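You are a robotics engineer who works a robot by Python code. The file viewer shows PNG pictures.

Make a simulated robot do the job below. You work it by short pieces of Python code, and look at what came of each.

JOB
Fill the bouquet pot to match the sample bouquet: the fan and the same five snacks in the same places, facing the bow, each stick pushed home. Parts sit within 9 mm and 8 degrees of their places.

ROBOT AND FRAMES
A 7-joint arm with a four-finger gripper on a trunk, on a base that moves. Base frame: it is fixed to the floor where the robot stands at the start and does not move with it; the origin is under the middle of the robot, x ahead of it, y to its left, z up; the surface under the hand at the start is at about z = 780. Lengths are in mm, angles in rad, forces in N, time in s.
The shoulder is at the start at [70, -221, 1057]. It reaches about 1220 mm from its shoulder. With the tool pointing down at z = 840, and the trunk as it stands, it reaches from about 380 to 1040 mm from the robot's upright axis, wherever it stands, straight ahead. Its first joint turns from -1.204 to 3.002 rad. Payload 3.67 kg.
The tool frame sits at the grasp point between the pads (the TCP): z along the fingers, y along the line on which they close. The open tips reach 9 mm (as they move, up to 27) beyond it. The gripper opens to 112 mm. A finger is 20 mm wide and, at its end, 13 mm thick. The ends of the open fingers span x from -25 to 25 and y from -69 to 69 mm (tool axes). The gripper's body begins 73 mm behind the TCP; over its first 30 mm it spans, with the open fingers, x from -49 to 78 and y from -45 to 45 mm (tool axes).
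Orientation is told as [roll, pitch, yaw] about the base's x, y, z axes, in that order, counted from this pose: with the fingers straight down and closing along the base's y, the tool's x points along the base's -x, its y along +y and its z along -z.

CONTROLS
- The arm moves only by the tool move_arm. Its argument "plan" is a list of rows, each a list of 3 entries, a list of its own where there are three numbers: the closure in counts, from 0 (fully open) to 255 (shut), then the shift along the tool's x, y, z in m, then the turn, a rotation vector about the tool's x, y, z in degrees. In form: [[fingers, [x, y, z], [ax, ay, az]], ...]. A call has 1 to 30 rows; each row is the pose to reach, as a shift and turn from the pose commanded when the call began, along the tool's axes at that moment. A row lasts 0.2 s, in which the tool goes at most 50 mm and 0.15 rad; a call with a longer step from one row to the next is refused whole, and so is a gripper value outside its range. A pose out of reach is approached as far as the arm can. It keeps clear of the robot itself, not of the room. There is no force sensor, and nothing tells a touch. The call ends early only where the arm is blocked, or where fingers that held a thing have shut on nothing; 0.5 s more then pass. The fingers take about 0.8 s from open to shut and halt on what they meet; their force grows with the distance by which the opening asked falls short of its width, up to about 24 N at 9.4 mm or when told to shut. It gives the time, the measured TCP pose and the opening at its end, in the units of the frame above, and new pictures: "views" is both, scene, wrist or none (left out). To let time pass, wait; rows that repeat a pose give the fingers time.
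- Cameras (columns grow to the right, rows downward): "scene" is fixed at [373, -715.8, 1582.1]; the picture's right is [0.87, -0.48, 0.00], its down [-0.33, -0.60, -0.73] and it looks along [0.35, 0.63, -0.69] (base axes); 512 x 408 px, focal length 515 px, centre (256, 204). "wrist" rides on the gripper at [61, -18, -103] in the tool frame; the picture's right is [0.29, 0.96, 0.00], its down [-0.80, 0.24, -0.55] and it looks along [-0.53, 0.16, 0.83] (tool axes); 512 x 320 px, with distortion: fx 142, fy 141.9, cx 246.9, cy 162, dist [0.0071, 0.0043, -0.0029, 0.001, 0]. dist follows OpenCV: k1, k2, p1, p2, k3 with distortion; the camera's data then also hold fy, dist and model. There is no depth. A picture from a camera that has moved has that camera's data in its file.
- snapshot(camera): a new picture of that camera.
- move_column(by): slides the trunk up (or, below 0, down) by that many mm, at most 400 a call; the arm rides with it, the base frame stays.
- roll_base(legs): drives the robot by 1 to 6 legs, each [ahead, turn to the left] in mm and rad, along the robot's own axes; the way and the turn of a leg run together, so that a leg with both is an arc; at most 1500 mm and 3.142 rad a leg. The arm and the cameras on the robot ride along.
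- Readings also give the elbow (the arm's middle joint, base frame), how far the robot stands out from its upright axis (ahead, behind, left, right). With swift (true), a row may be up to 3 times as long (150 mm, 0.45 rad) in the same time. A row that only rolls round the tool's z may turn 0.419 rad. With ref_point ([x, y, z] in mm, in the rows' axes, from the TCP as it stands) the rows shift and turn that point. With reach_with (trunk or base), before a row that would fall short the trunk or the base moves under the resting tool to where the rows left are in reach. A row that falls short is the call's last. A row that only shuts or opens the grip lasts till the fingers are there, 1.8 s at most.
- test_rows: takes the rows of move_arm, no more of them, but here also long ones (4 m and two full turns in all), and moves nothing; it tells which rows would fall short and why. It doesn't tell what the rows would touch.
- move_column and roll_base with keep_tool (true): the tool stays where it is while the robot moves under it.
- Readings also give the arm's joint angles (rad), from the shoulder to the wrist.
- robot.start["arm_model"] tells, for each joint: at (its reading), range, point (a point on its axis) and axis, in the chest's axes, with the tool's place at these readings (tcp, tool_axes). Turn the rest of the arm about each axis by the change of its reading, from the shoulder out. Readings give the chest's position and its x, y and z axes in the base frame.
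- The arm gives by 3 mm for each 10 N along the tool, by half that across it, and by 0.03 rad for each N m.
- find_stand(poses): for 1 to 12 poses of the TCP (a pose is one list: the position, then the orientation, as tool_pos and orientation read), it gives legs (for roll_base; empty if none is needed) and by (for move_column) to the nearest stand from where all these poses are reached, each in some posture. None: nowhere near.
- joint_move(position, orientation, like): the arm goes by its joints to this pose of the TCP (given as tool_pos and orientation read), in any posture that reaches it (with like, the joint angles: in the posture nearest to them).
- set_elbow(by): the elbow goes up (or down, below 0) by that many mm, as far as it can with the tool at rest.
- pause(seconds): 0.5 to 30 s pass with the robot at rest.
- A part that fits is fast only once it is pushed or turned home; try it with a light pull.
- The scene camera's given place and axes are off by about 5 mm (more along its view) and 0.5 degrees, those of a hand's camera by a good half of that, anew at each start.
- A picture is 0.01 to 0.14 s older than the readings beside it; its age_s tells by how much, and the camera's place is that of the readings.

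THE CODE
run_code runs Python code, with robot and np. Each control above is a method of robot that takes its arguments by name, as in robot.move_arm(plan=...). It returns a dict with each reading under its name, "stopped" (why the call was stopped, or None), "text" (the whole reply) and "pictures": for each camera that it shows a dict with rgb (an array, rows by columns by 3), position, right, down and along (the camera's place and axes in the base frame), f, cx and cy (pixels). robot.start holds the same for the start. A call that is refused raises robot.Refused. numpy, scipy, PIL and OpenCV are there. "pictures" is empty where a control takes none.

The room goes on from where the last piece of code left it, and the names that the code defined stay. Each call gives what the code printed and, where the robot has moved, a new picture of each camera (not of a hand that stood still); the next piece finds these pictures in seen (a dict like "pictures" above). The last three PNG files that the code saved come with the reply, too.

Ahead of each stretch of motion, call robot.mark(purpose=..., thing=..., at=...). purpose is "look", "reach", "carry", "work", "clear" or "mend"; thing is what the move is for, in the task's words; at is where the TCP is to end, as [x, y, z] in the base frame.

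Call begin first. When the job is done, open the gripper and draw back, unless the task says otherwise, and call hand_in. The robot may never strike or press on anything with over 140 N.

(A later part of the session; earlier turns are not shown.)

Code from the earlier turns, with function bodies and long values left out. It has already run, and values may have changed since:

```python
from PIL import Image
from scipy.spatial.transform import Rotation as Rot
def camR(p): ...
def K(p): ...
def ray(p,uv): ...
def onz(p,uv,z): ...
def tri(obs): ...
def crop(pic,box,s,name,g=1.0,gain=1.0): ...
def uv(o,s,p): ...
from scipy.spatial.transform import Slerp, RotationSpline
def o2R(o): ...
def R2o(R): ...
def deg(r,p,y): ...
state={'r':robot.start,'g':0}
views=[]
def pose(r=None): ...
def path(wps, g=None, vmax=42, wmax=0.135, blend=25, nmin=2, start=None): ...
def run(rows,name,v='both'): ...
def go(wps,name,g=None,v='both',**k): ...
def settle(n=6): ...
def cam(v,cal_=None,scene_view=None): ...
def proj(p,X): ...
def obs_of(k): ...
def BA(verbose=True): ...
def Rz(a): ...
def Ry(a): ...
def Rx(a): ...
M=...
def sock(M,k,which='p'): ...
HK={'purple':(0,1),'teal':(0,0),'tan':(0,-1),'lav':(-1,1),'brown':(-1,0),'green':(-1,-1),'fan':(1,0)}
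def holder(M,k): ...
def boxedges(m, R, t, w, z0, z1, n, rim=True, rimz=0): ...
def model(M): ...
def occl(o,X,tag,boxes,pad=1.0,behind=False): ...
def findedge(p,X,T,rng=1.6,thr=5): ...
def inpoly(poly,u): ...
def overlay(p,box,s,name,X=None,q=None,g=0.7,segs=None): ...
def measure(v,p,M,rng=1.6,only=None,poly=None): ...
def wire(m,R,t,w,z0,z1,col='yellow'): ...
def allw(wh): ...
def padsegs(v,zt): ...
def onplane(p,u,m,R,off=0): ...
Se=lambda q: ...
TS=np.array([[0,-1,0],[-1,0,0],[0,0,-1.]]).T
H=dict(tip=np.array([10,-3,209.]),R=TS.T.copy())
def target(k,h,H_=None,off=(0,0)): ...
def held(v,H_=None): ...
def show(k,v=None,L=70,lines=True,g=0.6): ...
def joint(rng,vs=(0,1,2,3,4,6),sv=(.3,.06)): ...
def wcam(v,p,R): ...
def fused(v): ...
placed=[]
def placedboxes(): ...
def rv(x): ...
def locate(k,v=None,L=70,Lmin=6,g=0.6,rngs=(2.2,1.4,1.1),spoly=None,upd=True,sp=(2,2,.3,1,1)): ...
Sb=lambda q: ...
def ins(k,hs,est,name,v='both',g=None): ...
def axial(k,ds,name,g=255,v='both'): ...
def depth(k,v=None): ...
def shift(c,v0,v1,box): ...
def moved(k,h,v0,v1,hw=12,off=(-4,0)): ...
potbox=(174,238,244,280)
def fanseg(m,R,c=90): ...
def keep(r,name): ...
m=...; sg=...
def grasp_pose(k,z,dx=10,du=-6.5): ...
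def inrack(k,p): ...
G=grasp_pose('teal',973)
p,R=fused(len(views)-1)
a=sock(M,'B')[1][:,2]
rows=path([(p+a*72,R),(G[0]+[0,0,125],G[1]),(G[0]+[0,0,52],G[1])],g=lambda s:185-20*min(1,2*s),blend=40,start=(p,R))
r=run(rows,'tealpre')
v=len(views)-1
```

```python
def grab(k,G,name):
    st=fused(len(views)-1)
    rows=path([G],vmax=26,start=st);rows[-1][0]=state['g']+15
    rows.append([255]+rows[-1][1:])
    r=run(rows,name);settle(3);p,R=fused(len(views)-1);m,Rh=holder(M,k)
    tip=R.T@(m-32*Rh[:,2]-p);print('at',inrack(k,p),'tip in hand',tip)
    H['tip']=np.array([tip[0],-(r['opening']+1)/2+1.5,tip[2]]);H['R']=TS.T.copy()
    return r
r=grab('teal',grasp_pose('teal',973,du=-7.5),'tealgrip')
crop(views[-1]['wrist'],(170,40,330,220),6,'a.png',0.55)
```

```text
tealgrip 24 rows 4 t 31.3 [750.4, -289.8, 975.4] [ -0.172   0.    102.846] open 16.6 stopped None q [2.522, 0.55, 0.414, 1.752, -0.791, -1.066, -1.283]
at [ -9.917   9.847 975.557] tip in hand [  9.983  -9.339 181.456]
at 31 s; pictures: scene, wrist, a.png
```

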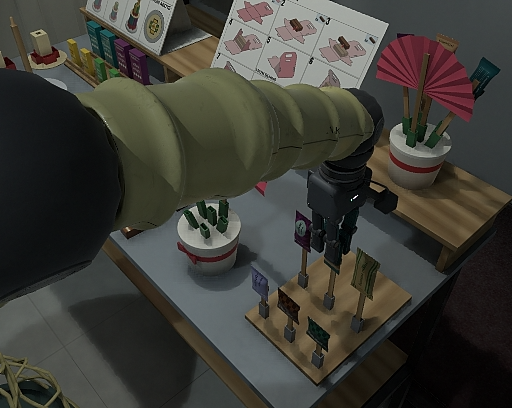

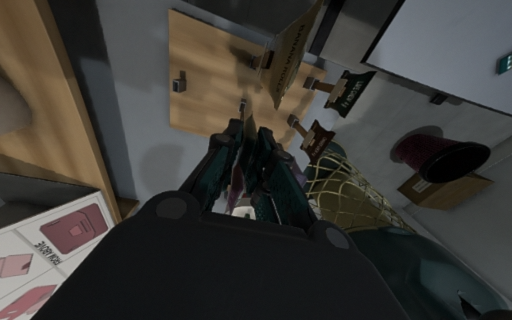

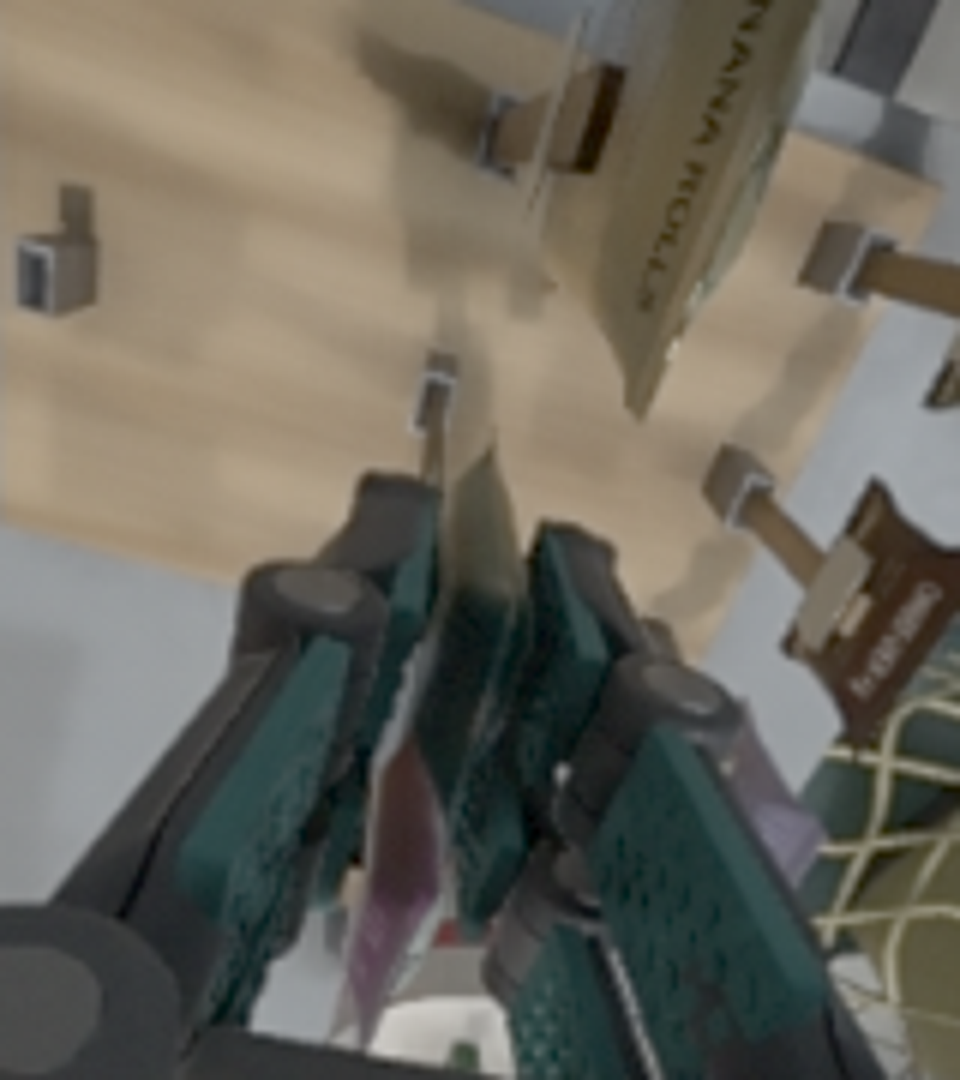

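```python
PK={'teal':(908,996,18,14),'tan':(908,1001,21,15),'purple':(908,986,19,15),'green':(869,917,23,14),'lav':(865,924,20,15),'brown':(869,920,23,14)}
where={k:'rack' for k in PK}
def obst(skip=None):
    B_=[]
    def item(k,m,R):
        z0,z1,hw,t=PK[k];z0-=826;z1-=826
        B_.append((m+R@[-t/2,0,(z0+z1)/2],R,[t/2+1.5,hw,(z1-z0)/2],k));B_.append((m+R@[0,0,z0/2],R,[1.5,5,z0/2],k+' stick'))
    for k,w in where.items():
        if k==skip or w is None: continue
        if w=='rack': m,R=holder(M,k);item(k,m,R@Ry(-2))
        else: m,R=sock(M,w);item(k,m,R@Ry(-2))
    m,R=sock(M,'B');R=R@Ry(2)
    for hw,z0,z1 in((100,74,120),(95,120,150),(80,150,175),(53,175,190),(5,0,90)): B_.append((m+R@[-3,0,(z0+z1)/2],R,[4.5,hw,(z1-z0)/2],'fan'))
    return B_
def handpts(op):
    o=op/2;Q=[]
    for s in(-1,1):
        for x in(-25,-12,0,12,25):
            for z,y0,y1 in((27,o,o+13),(10,o,o+15),(-10,o,o+19),(-25,o,o+26),(-45,o+5,o+29),(-60,o+5,max(43,o+29))):
                Q+=[[x,s*y0,z],[x,s*y1,z]]
    for x in np.linspace(-49,78,9):
        for y in np.linspace(-45,45,7): Q+=[[x,y,-73],[x,y,-103],[x*1.2,y*1.1,-130]]
    return np.array(Q,float)
def clear(rows,st,heldk=None,skip=None,op=None):
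    p0,Rs=st;best={};prev=(np.zeros(3),np.zeros(3));OB=obst(skip or heldk)
    for i,row in enumerate(rows):
        for s in(.25,.5,.75,1):
            d=prev[0]*(1-s)+np.array(row[1])*1000*s;w=prev[1]*(1-s)+np.array(row[2])*s
            p=p0+Rs@d;R=Rs@rv(w);Q=handpts(max(112*(1-row[0]/255),op or 0))
            if heldk:
                z0,z1,hw,t=PK[heldk];S_=[[0,y,z] for y in(-5,5) for z in np.linspace(0,z0-794,12)]+[[x,y,z] for x in(-t-1.5,1.5) for y in(-hw,0,hw) for z in np.linspace(z0-794,z1-794,6)]
                Q=np.vstack([Q,H['tip']+np.array(S_)@H['R'].T])
            X=p+Q@R.T
            for c,Rb,h,n in OB:
                dd=np.linalg.norm(np.maximum(np.abs((X-c)@Rb)-h,0),axis=1).min()
                if dd<best.get(n,(1e9,))[0]: best[n]=(round(float(dd),1),i)
        prev=(np.array(row[1])*1000,np.array(row[2]))
    b=sorted(best.items(),key=lambda a:a[1])[:4];print('clearance',b);return b[0][1][0]
def tippath(rows,st):
    p0,Rs=st
    for row in rows: print('   tip',inrack('teal',p0+Rs@np.array(row[1])*1000+Rs@rv(row[2])@H['tip']).round(0))
def tip_at(u,v_,z,R):
    m,Rh=holder(M,'teal');X=m+Rh@[u,v_,0];X[2]=z;return X-R@H['tip'],R
def sl(Ra,Rb,s): return Slerp([0,1],Rot.from_matrix([Ra,Rb]))(s).as_matrix()
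def setbox(k):
    z0,z1,hw,t=PK[k];H['box']=(np.array([-1.5-t/2,0,(z0+z1)/2-794]),[t/2,hw,(z1-z0)/2])
placed[:]=[('B',(74,190,100))]
setbox('teal');st=fused(len(views)-1);p,R=st;T=target('ML',15)
rows=path([(p+[0,0,62],R),tip_at(-60,15,935,R),tip_at(-72,250,948,T[1]),T],blend=25,vmax=38,start=st)
tippath(rows,st);c=clear(rows,st,'teal',op=17);tr=robot.test_rows(plan=rows)['text'];print(tr)
if c>8 and 'every row' in tr:
    robot.mark(purpose="carry",thing="teal snack",at=target('ML',-32)[0].tolist())
    r=run(rows,'tealover');settle(4);where['teal']=None
    est=locate('ML',L=90);print(r['chest axes'][0])
```

```text
tip [ -2.   0. 813.]
   tip [ -4.   1. 849.]
   tip [-20.   5. 881.]
   tip [-42.  10. 911.]
   tip [-58.  23. 932.]
   tip [-62.  51. 936.]
   tip [-63.  81. 937.]
   tip [-65. 112. 939.]
   tip [-67. 142. 940.]
   tip [-68. 173. 942.]
   tip [-70. 203. 944.]
   tip [-71. 234. 947.]
   tip [-72. 265. 938.]
   tip [-72. 280. 927.]
clearance [('purple', (10.8, 1)), ('tan', (25.9, 0)), ('fan', (26.0, 11)), ('lav', (40.5, 7))]
every row is in reach
tealover 25 rows 14 t 34.7 [610.6, 16.2, 1096.1] [  0.057  16.902 103.018] open 16.6 stopped None q [2.752, 0.049, 0.688, 1.862, -0.588, -1.203, -0.869]
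x [-0.152  0.19  -0.203  0.077 -0.033  0.091 -1.175 -0.02   0.     0.354  0.214] n 126 [28, 31] cost 27.5 tip in hand [  9.485  -8.442 181.369]
tip in socket frame [ 3.529 -0.769 13.049] tilt [-0.377 -0.336 -0.125]
[1.0, 0.0, 0.0]
at 35 s; pictures: scene, wrist, a.png, b.png
```

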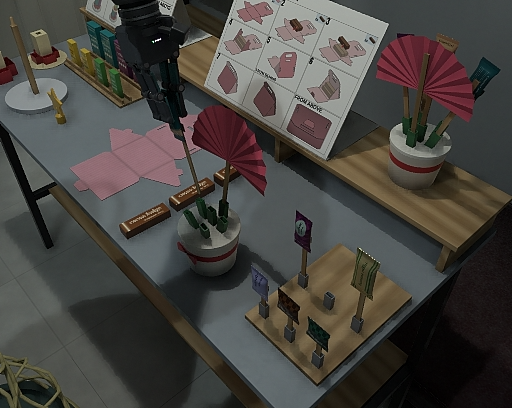

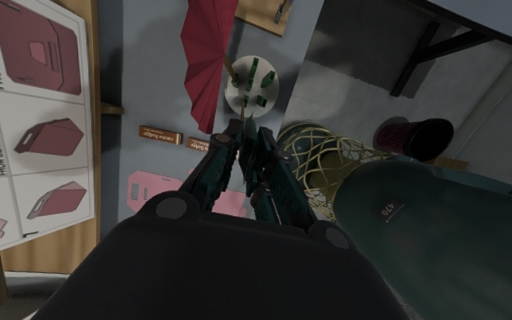

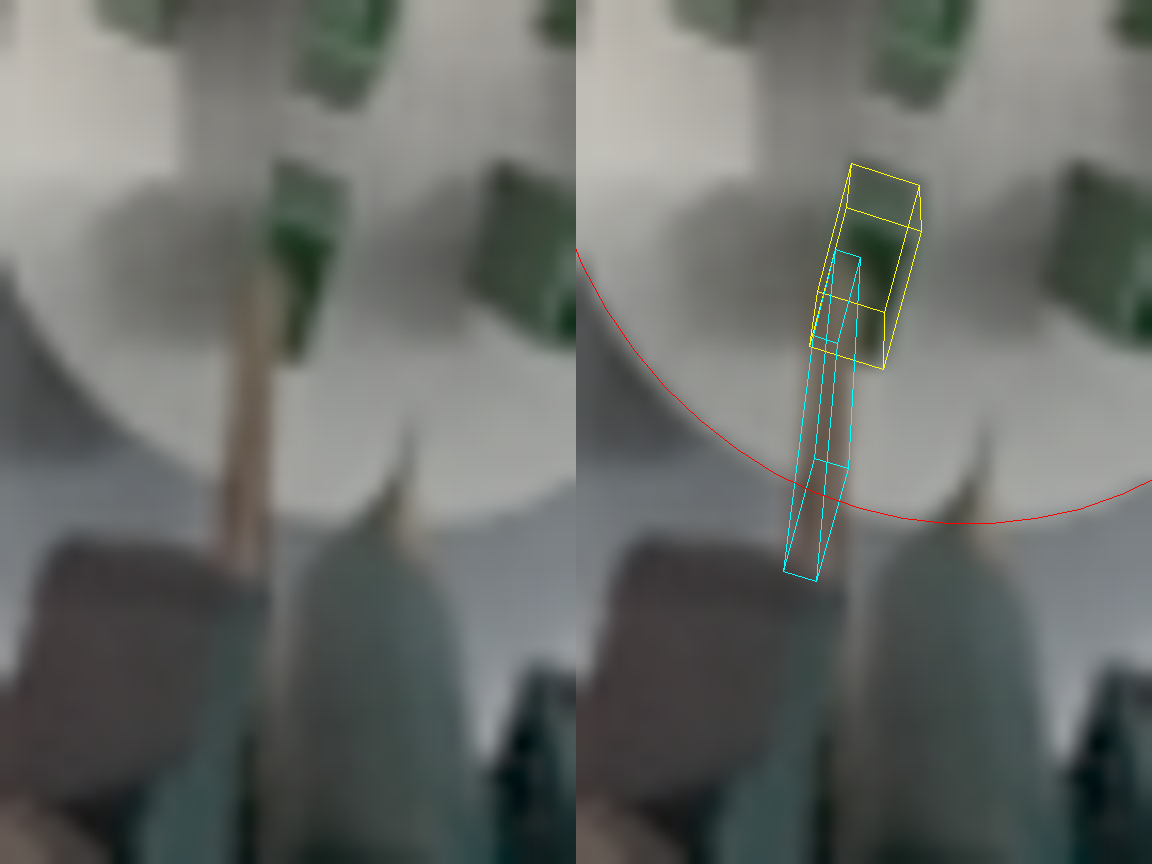

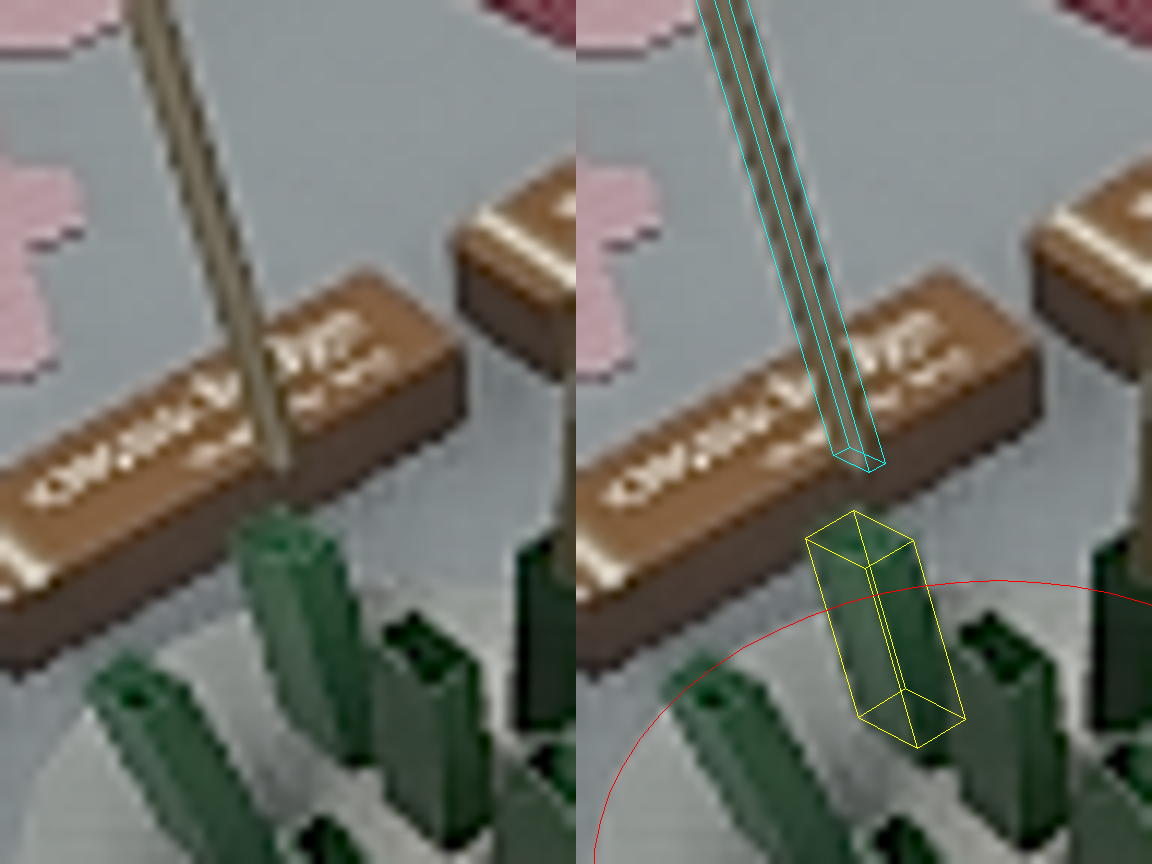

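```python
def insert(k,name,thing,est):
    v0=len(views)-1
    r=ins(k,[8,3,-2,-8,-15],est,name+'in');d=depth(k);print('  depth',d,r['chest axes'][0],'pot',shift('scene',8,len(views)-1,potbox))
    if d[2]>-11.5 or r['stopped']: print('NOT IN');return False
    robot.mark(purpose="work",thing=thing,at=target(k,-32)[0].tolist())
    r=axial(k,[-7,-14,-19,-22,-24],name+'push');v=len(views)-1
    print('  depth',depth(k),r['chest axes'][0],'pot',shift('scene',8,v,potbox),'in hand',shift('wrist',v0,v,(245,122,256,145)))
    return True
ok=insert('ML','teal','teal snack',est)
est=locate('ML',L=95,Lmin=38,upd=False)
```

```text
tealin 26 rows 5 t 36.2 [608.2, 10.2, 1069.8] [  0.172  16.444 103.075] open 16.6 stopped None q [2.733, 0.056, 0.679, 1.904, -0.613, -1.155, -0.845]
  depth [ -1.329   2.171 -13.571] [1.0, 0.0, -0.0003] pot [0.255 0.271]
tealpush 27 rows 5 t 37.5 [608.5, 5.5, 1052.0] [  0.344  16.788 103.132] open 16.6 stopped None q [2.717, 0.045, 0.663, 1.918, -0.627, -1.124, -0.836]
  depth [ -1.09    2.154 -32.156] [1.0, 0.0002, 0.0008] pot [0.298 0.281] in hand [0.355 0.95 ]
x [-0.238 -0.513 -0.199 -0.008 -0.033  0.067 -0.548 -0.993  0.    -0.434  0.981] n 132 [29, 29] cost 29.0 tip in hand [ 12.04   -8.061 181.239]
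tip in socket frame [ -1.657  -0.811 -32.324] tilt [-1.414  0.301 -0.03 ]
at 38 s; pictures: scene, wrist, a.png, b.png
```

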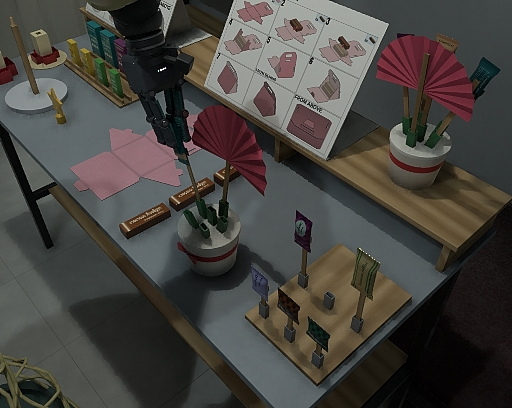

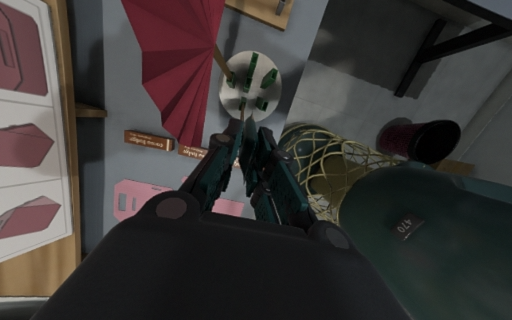

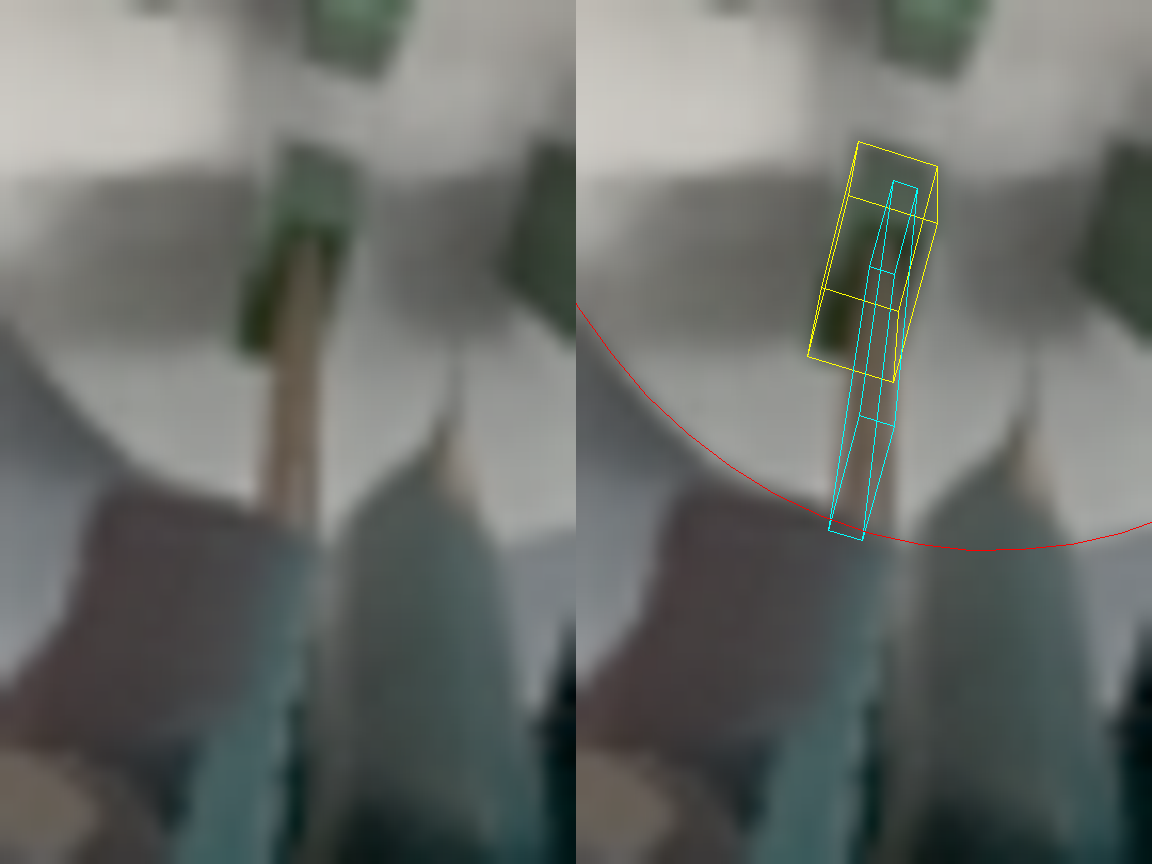

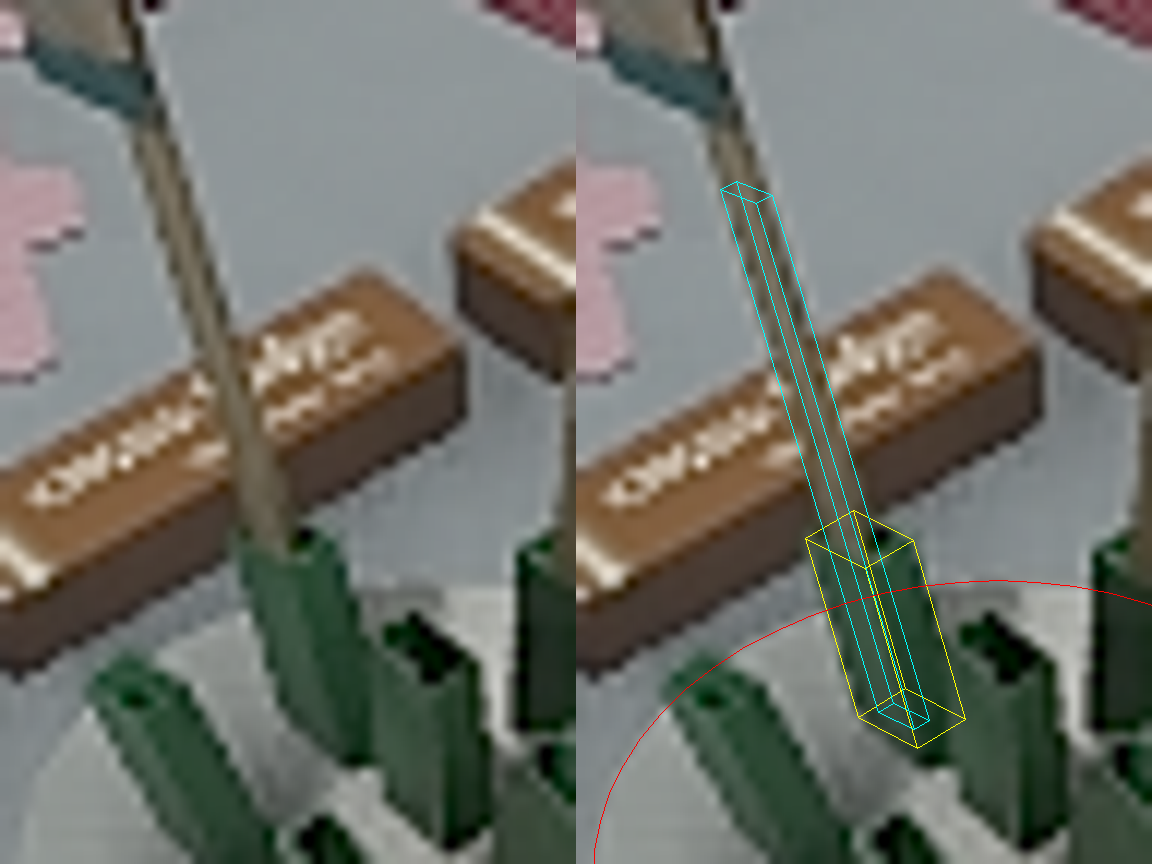

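```python
robot.mark(purpose="clear",thing="teal snack",at=(pose()[0]+sock(M,'ML')[1][:,2]*65).tolist())
r=axial('ML',[3,4],'tealopen',g=[255,168]);v=len(views)-1
print(moved('ML',85,27,v,hw=6),depth('ML'),r['chest axes'][0])
def packseg(k,m,R,col='yellow'):
    z0,z1,hw,t=PK[k];return wire(m-R[:,0]*(1.5+t/2),R,.1,2*hw,z0-826,z1-826,col)+wire(m,R,3,10,0,137 if z0>900 else 72,'cyan')
m,R=sock(M,'ML')
overlay(cam('S',None,27),(150,90,230,225),7,'t1.bmp',segs=packseg('teal',m,R));overlay(cam('S',None,v),(150,90,230,225),7,'t2.bmp',segs=packseg('teal',m,R))
Image.fromarray(np.hstack([np.array(Image.open('t1.bmp')),np.array(Image.open('t2.bmp'))])).save('a.png')
overlay(wcam(27,*fused(27)),(205,70,295,210),7,'t1.bmp',segs=packseg('teal',m,R),g=.5);overlay(wcam(v,*fused(v)),(205,70,295,210),7,'t2.bmp',segs=packseg('teal',m,R),g=.5)
Image.fromarray(np.hstack([np.array(Image.open('t1.bmp')),np.array(Image.open('t2.bmp'))])).save('b.png')
```

```text
tealopen 28 rows 2 t 38.3 [607.6, 3.6, 1050.1] [  0.516  16.501 103.19 ] open 38.3 stopped None q [2.716, 0.051, 0.661, 1.922, -0.625, -1.124, -0.84]
(0.42, array([-0.939,  0.05 ])) [ -3.251   1.343 -34.72 ] [1.0, -0.0002, 0.0002]
at 38 s; pictures: scene, wrist, a.png, b.png
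```

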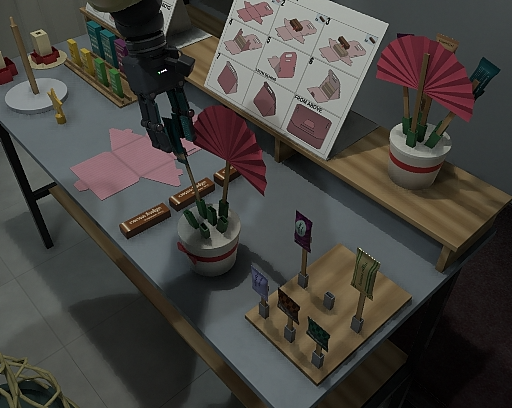

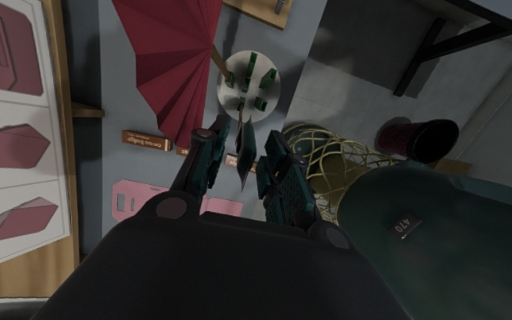

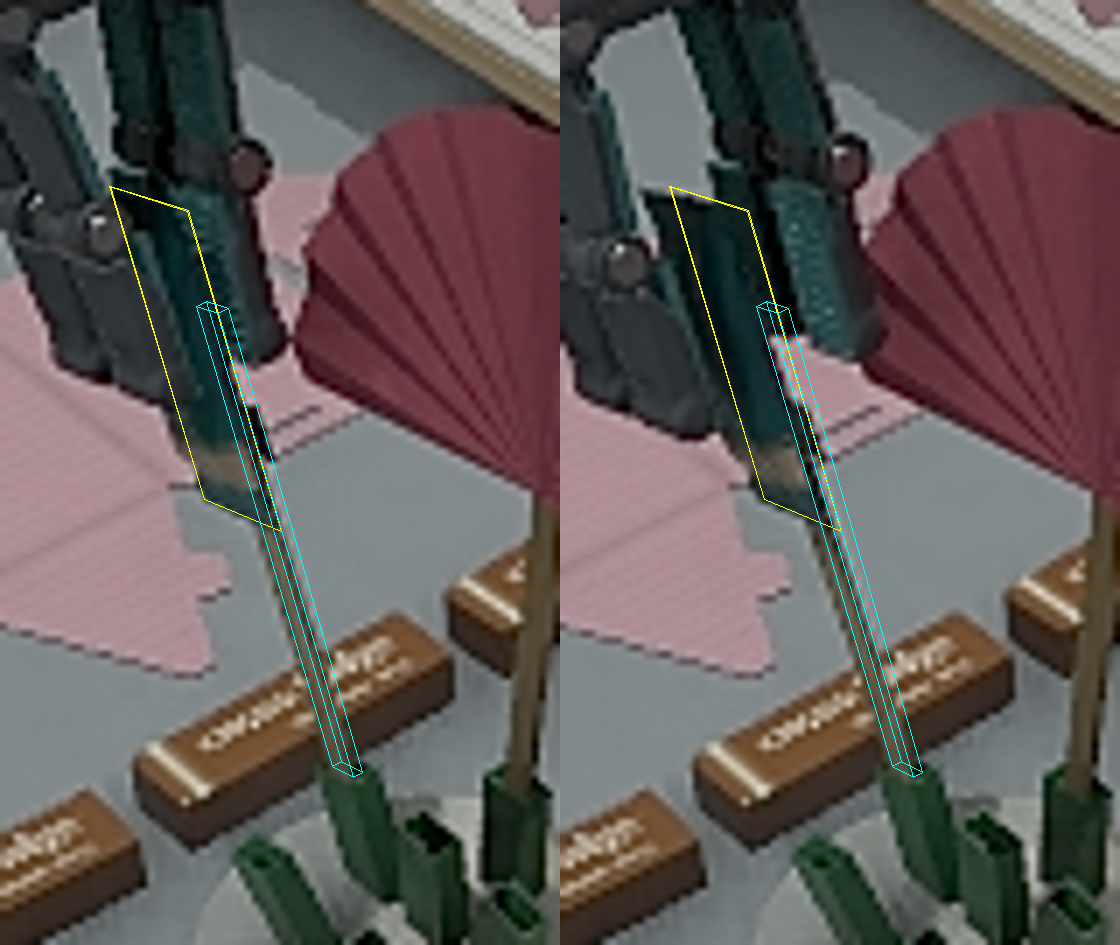

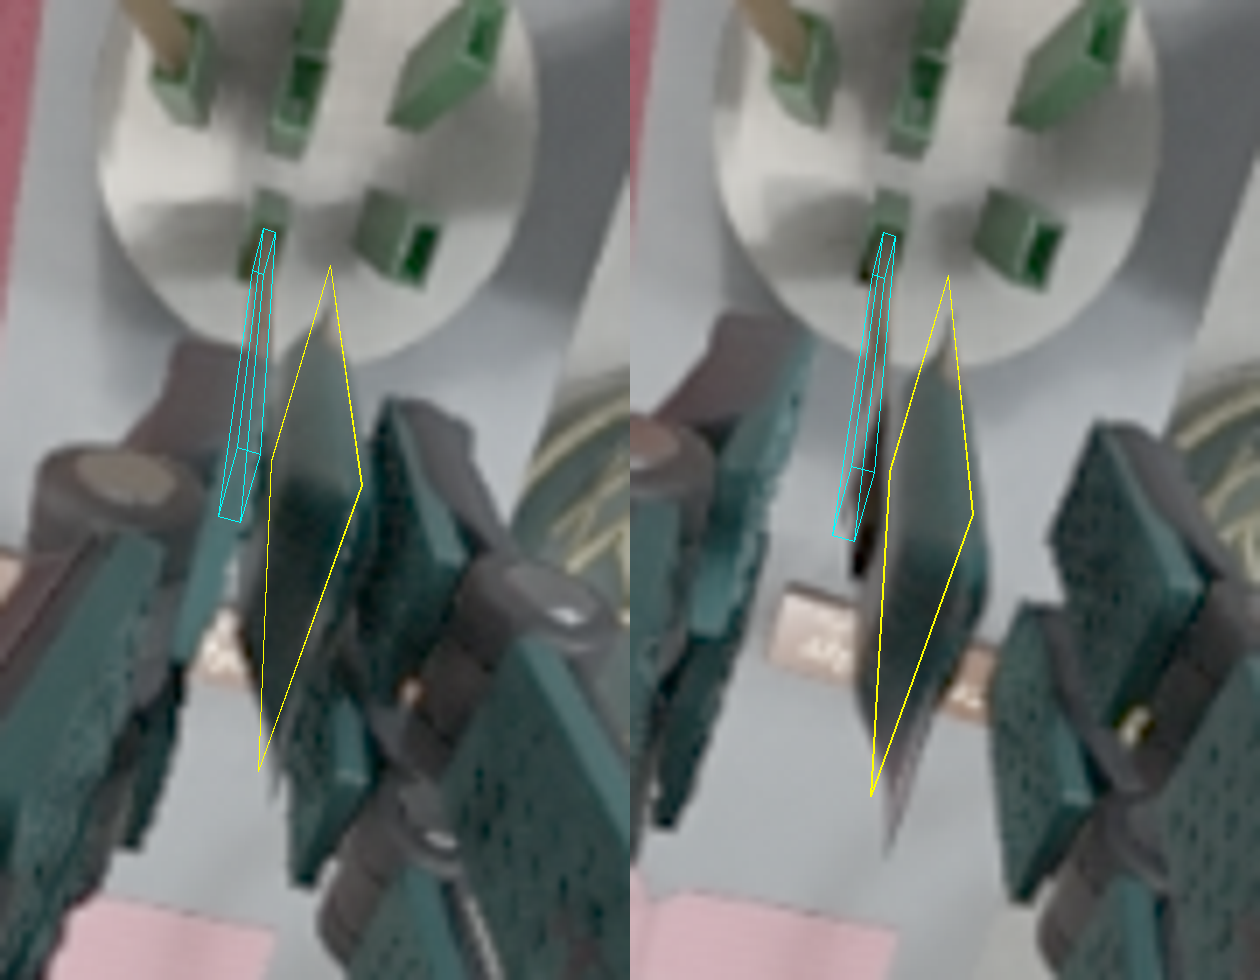

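```python
where['teal']='ML';placed.append(('ML',(82,170,19)))
asg={'teal':'ML','tan':'MC','purple':'MR','green':'FL','lav':'FR'}
sg=[]
for k,s in asg.items(): sg+=packseg(k,*sock(M,s,'q'),col={'teal':'cyan','tan':'orange','purple':'magenta','green':'lime','lav':'white'}[k])
overlay(cam('S',None,8),(370,20,512,160),8,'a.png',segs=sg)
overlay(cam(2),(170,90,290,200),9,'b.png',segs=sg)
```

```text
at 38 s; pictures: a.png, b.png
```

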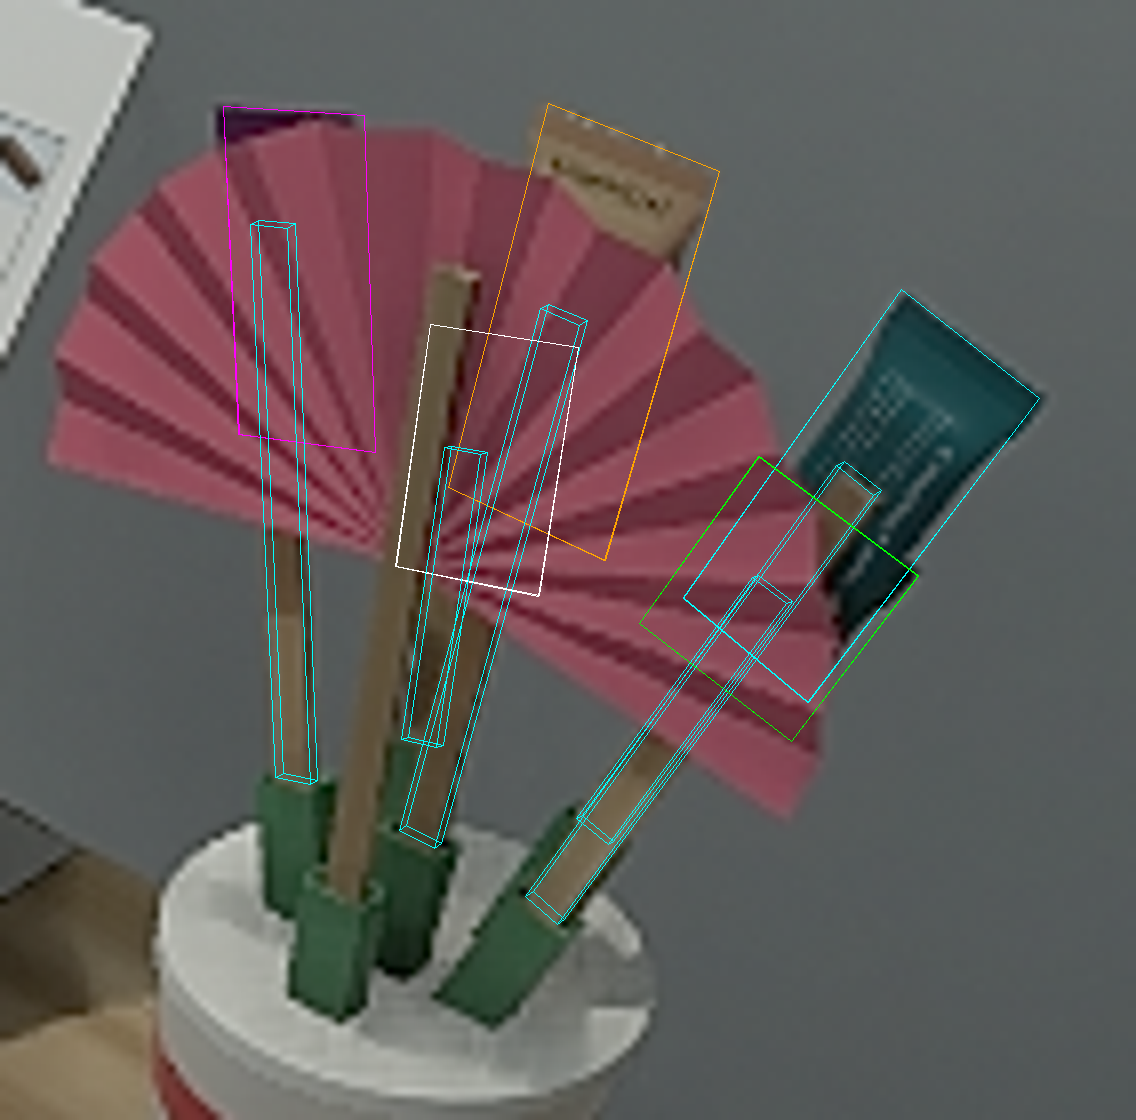

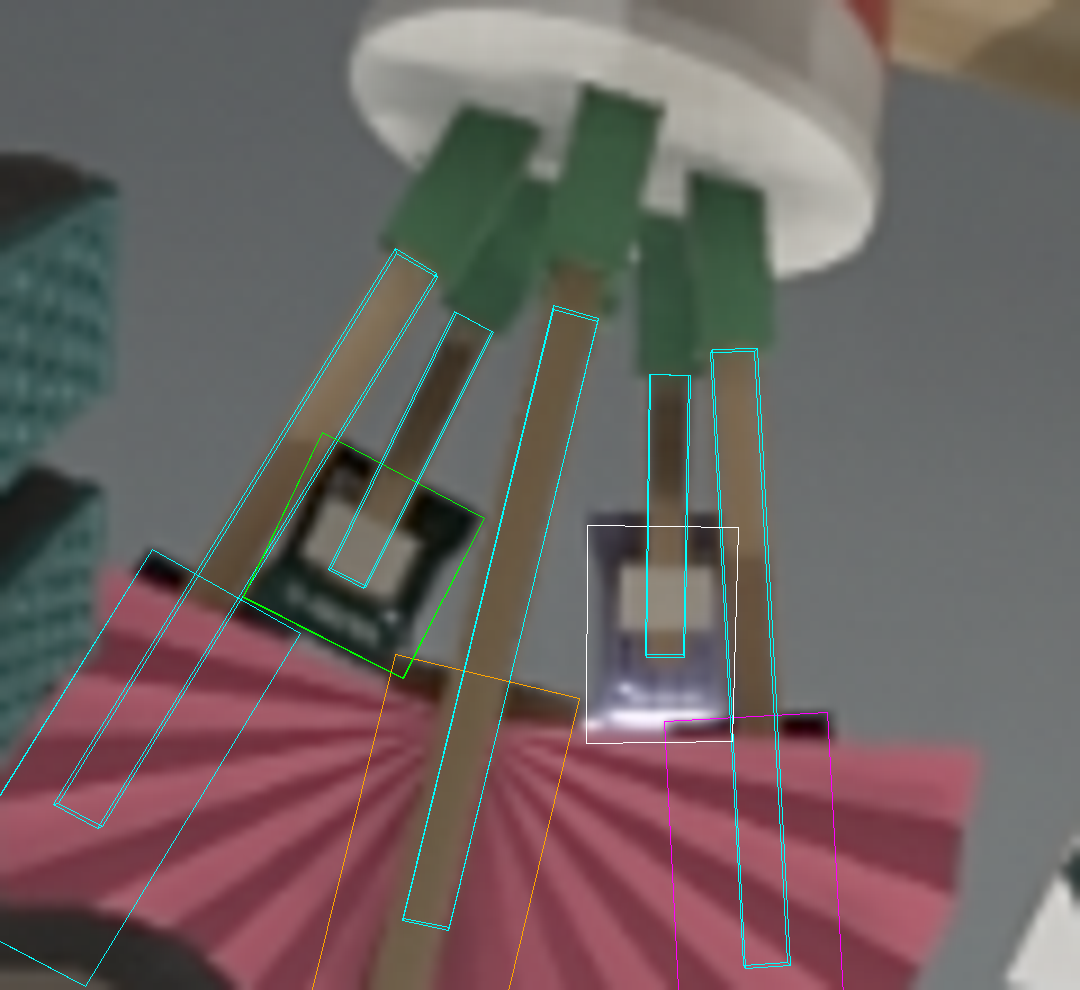

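```python
def col(p,u): u=np.round(u).astype(int);return np.asarray(p['rgb'])[u[1]-1:u[1]+1,u[0]-1:u[0]+1].mean((0,1))
print('sample front',col(views[2]['wrist'],uv((170,90),9,(440,530))),col(views[2]['wrist'],uv((170,90),9,(300,590))),'green',col(views[3]['wrist'],uv((275,70),9,(880,310))),'brown',col(views[3]['wrist'],uv((275,70),9,(650,610))))
def fetch(prev,k,G,h,up=78,via=None):
    st=fused(len(views)-1);p,R=st;a=sock(M,prev)[1][:,2]
    wps=[(p+a*up,R)]+(via or [])+[(G[0]+[0,0,h+60],G[1]),(G[0]+[0,0,h],G[1])]
    g0=state['g'];rows=path(wps,g=lambda s:g0+(160-g0)*min(1,2*s),blend=30,start=st)
    c=clear(rows,st);tr=robot.test_rows(plan=rows)['text'];print(tr)
    return rows,c,'every row' in tr
G=grasp_pose('tan',975,du=-8)
rows,c,ok=fetch('ML','tan',G,55,up=85)
if ok and c>2:
    r=run(rows[:3],'x',None) if False else None
    robot.mark(purpose="reach",thing="tan snack",at=G[0].tolist())
    r=run(rows,'tanpre');print(inrack('tan',fused(len(views)-1)[0]))
```

```text
sample front [6.688 9.312 6.375] [37.5   46.438 43.312] green [ 5.938 10.5    7.5  ] brown [18.125  9.625  4.625]
clearance [('fan', (0.0, 6)), ('tan', (6.8, 14)), ('teal', (8.0, 0)), ('teal stick', (43.8, 0))]
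every row is in reach
at 38 s; pictures: scene, wrist
```

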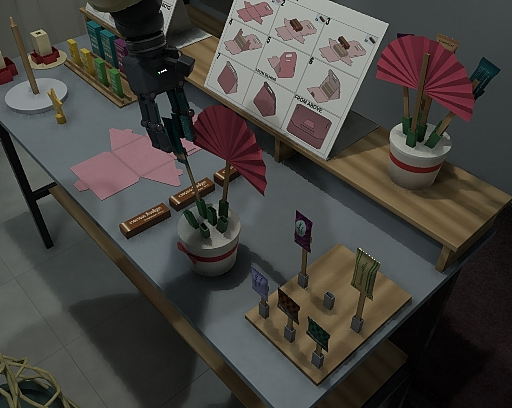

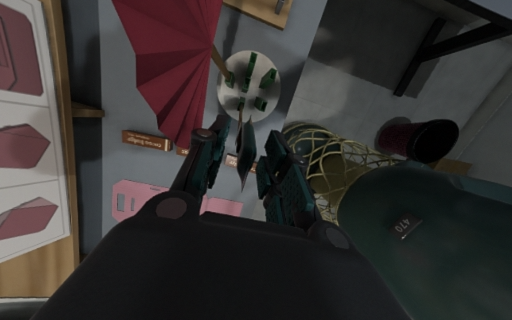

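```python
def tcp_at(u,v_,z,R):
    m,Rh=holder(M,'teal');X=m+Rh@[u,v_,0];X[2]=z;return X,R
rows,c,ok=fetch('ML','tan',G,55,up=85,via=[tcp_at(-68,190,1140,sl(pose()[1],G[1],.55))])
if ok and c>5:
    robot.mark(purpose="reach",thing="tan snack",at=G[0].tolist())
    r=run(rows,'tanpre');print(inrack('tan',fused(len(views)-1)[0]))
    crop(views[-1]['wrist'],(170,40,330,220),6,'a.png',0.55)
```

```text
clearance [('tan', (6.8, 14)), ('teal', (8.0, 0)), ('fan', (8.7, 7)), ('teal stick', (43.8, 0))]
every row is in reach
tanpre 29 rows 15 t 41.9 [766.9, -351.2, 1031.4] [ -0.172  -0.057 103.362] open 41.2 stopped None q [2.564, 0.609, 0.408, 1.646, -0.782, -1.199, -1.398]
[  -7.978   11.323 1031.626]
at 42 s; pictures: scene, wrist, a.png
```

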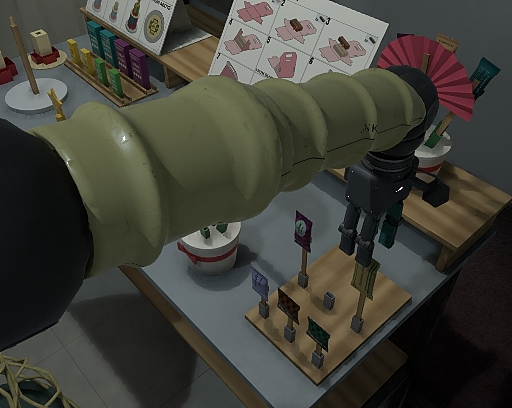

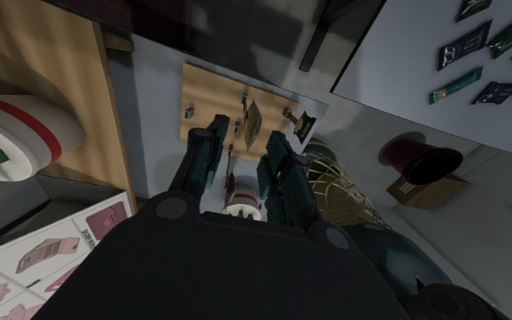

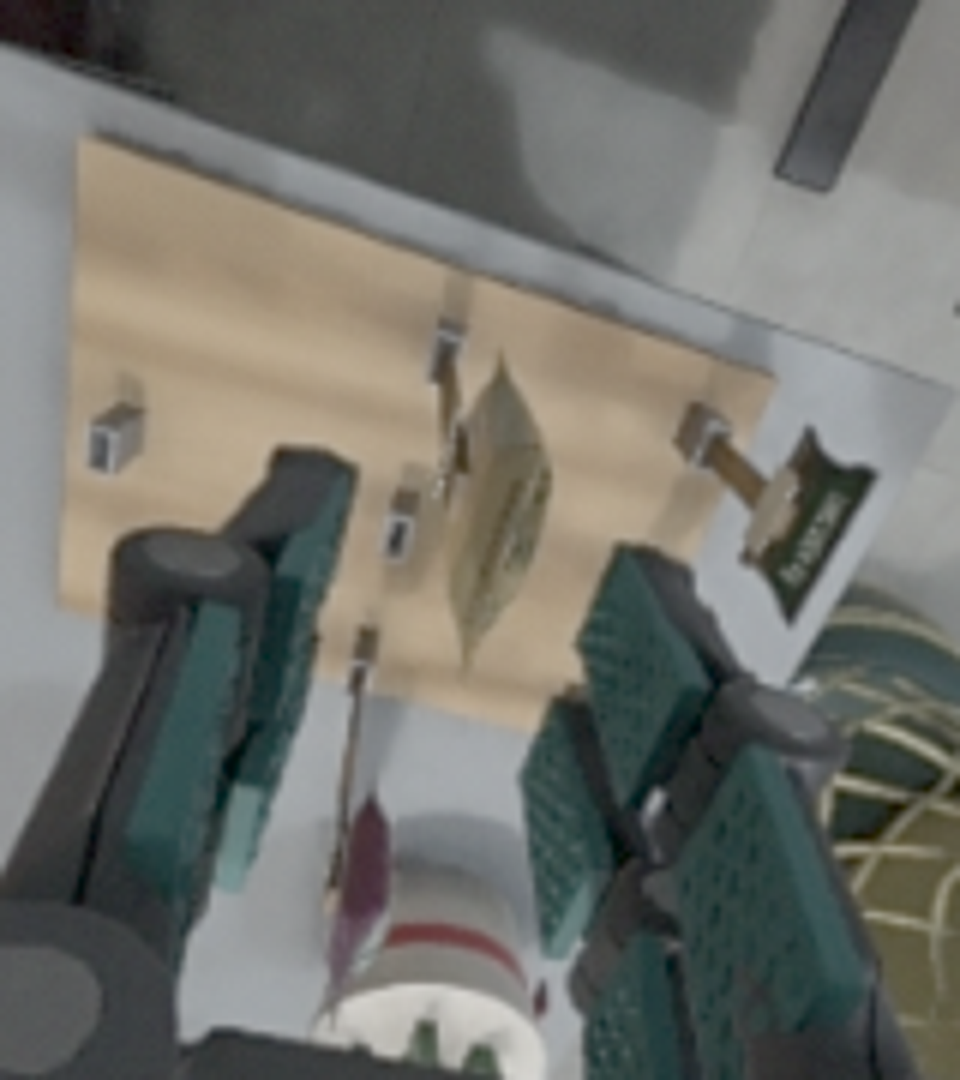

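```python
r=grab('tan',grasp_pose('tan',974,du=-7.5),'tangrip')
if 13<r['opening']<22:
    setbox('tan');H['tip'][1]-=0.8;st=fused(len(views)-1);p,R=st;T=target('MC',15)
    rows=path([(p+[0,0,62],R),tip_at(-60,0,938,R),tip_at(-72,225,950,T[1]),T],blend=25,vmax=38,start=st)
    tippath(rows,st);c=clear(rows,st,'tan',op=18);tr=robot.test_rows(plan=rows)['text'];print(tr)
    if c>8 and 'every row' in tr:
        robot.mark(purpose="carry",thing="tan snack",at=target('MC',-32)[0].tolist())
        r=run(rows,'tanover');settle(4);where['tan']=None
        est=locate('MC',L=90);print(r['chest axes'][0])
```

```text
tangrip 30 rows 5 t 43.8 [769.1, -352.3, 971.4] [  0.057   0.    102.846] open 17.4 stopped None q [2.501, 0.614, 0.391, 1.677, -0.819, -1.112, -1.367]
at [ -5.523  10.588 971.805] tip in hand [ 10.755  -5.816 177.661]
   tip [  3. -65. 812.]
   tip [  1. -63. 848.]
   tip [-12. -50. 875.]
   tip [-31. -30. 900.]
   tip [-49. -11. 924.]
   tip [-60.  16. 938.]
   tip [-63.  52. 941.]
   tip [-65.  88. 943.]
   tip [-67. 124. 945.]
   tip [-69. 160. 947.]
   tip [-70. 197. 948.]
   tip [-72. 229. 943.]
   tip [-72. 240. 929.]
clearance [('fan', (24.7, 12)), ('teal stick', (29.1, 12)), ('teal', (29.7, 12)), ('purple', (40.2, 6))]
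every row is in reach
tanover 31 rows 13 t 46.8 [627.9, -72.2, 1104.2] [ -0.286   0.172 103.19 ] open 17.4 stopped None q [2.728, 0.344, 0.641, 1.916, -0.572, -1.133, -1.009]
x [-0.285 -0.094  0.332 -0.032  0.007  0.022 -0.76   0.487 -0.    -0.706 -0.278] n 98 [22, 26] cost 20.1 tip in hand [  9.132  -5.822 177.803]
tip in socket frame [-1.729 -0.585 12.354] tilt [0.016 0.651 0.068]
[1.0, -0.0002, -0.0004]
at 47 s; pictures: scene, wrist, a.png, b.png
```

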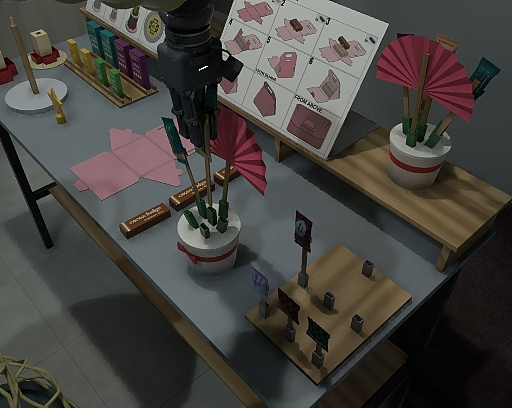

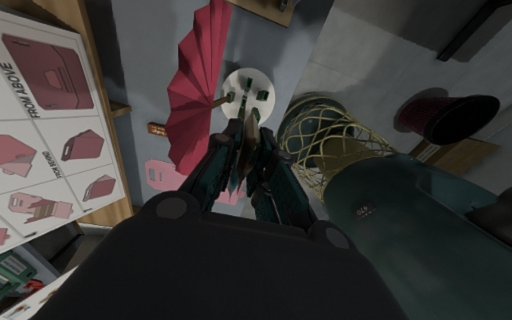

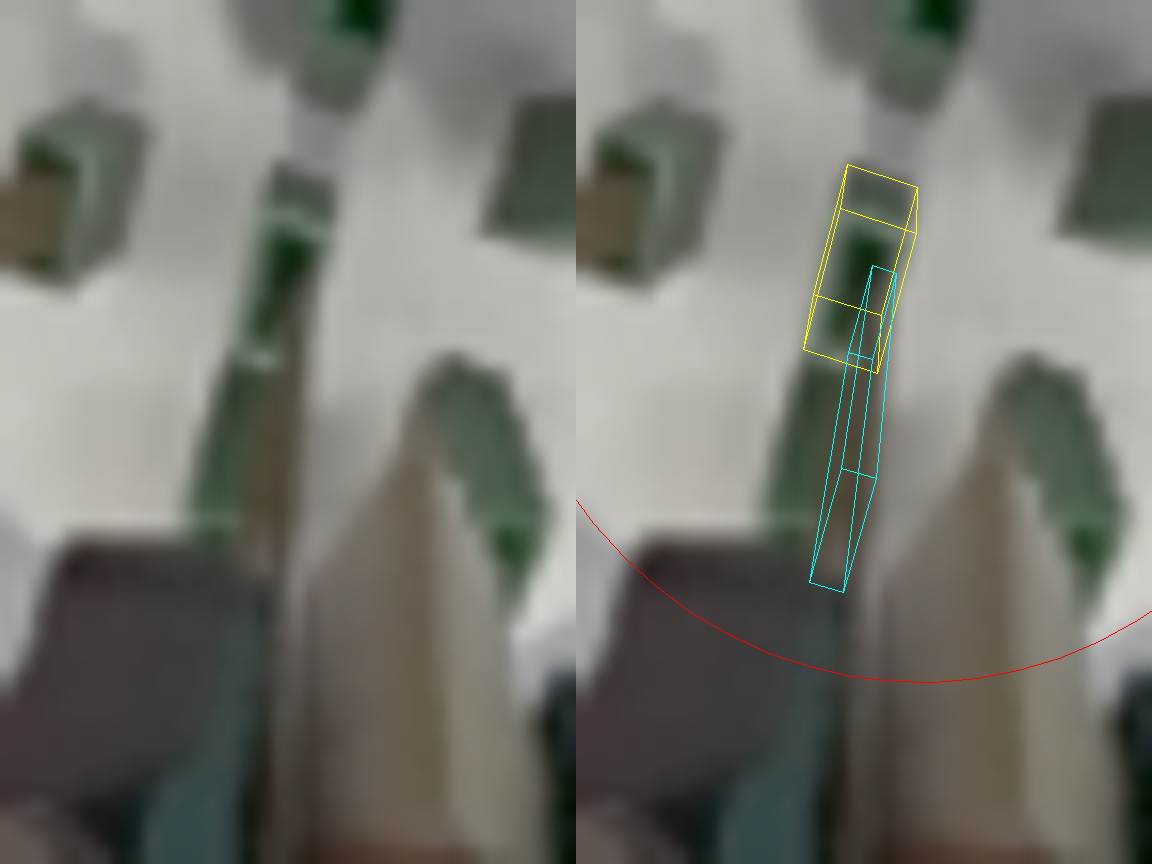

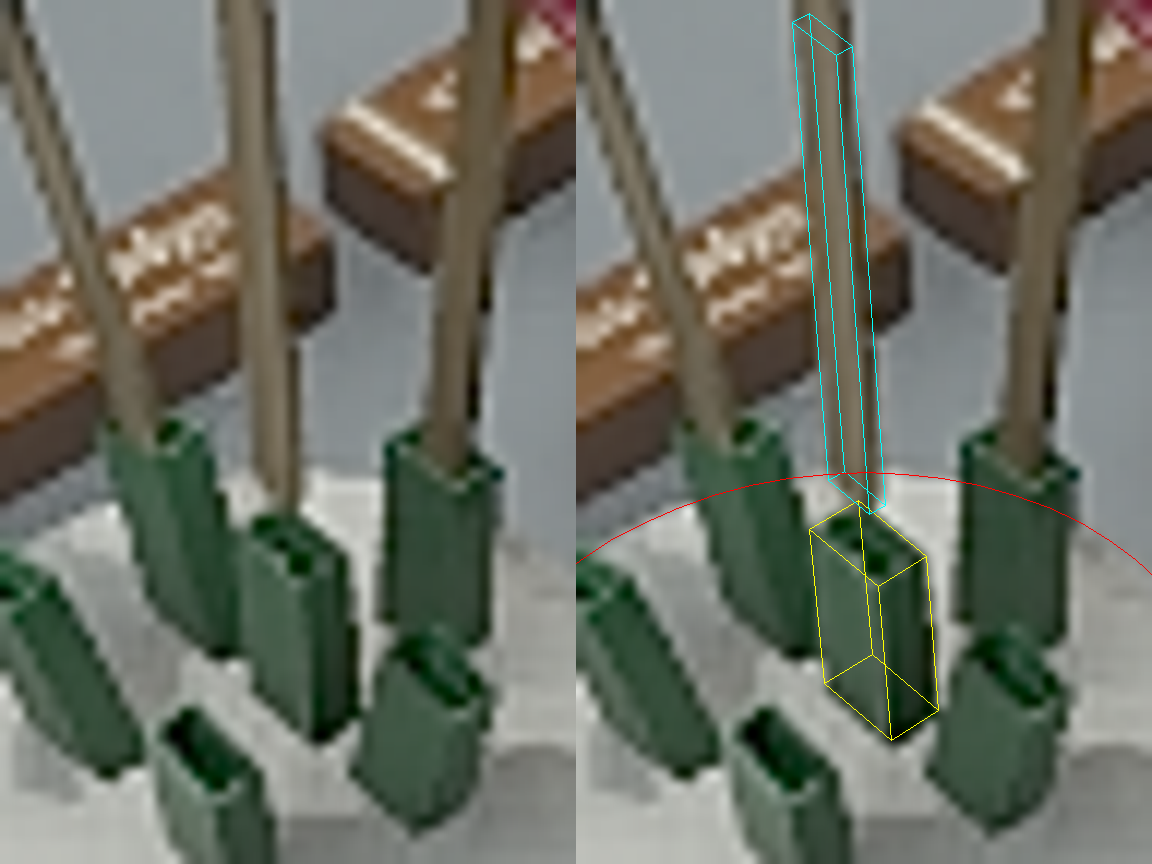

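```python
ims=[]
for v in (30,31,25):
    a=np.asarray(views[v]['wrist']['rgb'],float);g=a.mean(2,keepdims=True);a=np.clip((g+(a-g)*2.2)*1.5,0,255)
    c=wcam(v,*fused(v));c['rgb']=a;p,R=fused(v)
    overlay(c,(236,92,258,128),20,'t1.bmp',segs=wire(p+R@H['tip'],R@H['R'],3,10,0,90,'cyan')[:2],g=.7);ims.append(np.array(Image.open('t1.bmp')))
Image.fromarray(np.hstack(ims)).save('a.png')
```

```text
at 47 s; pictures: a.png
```

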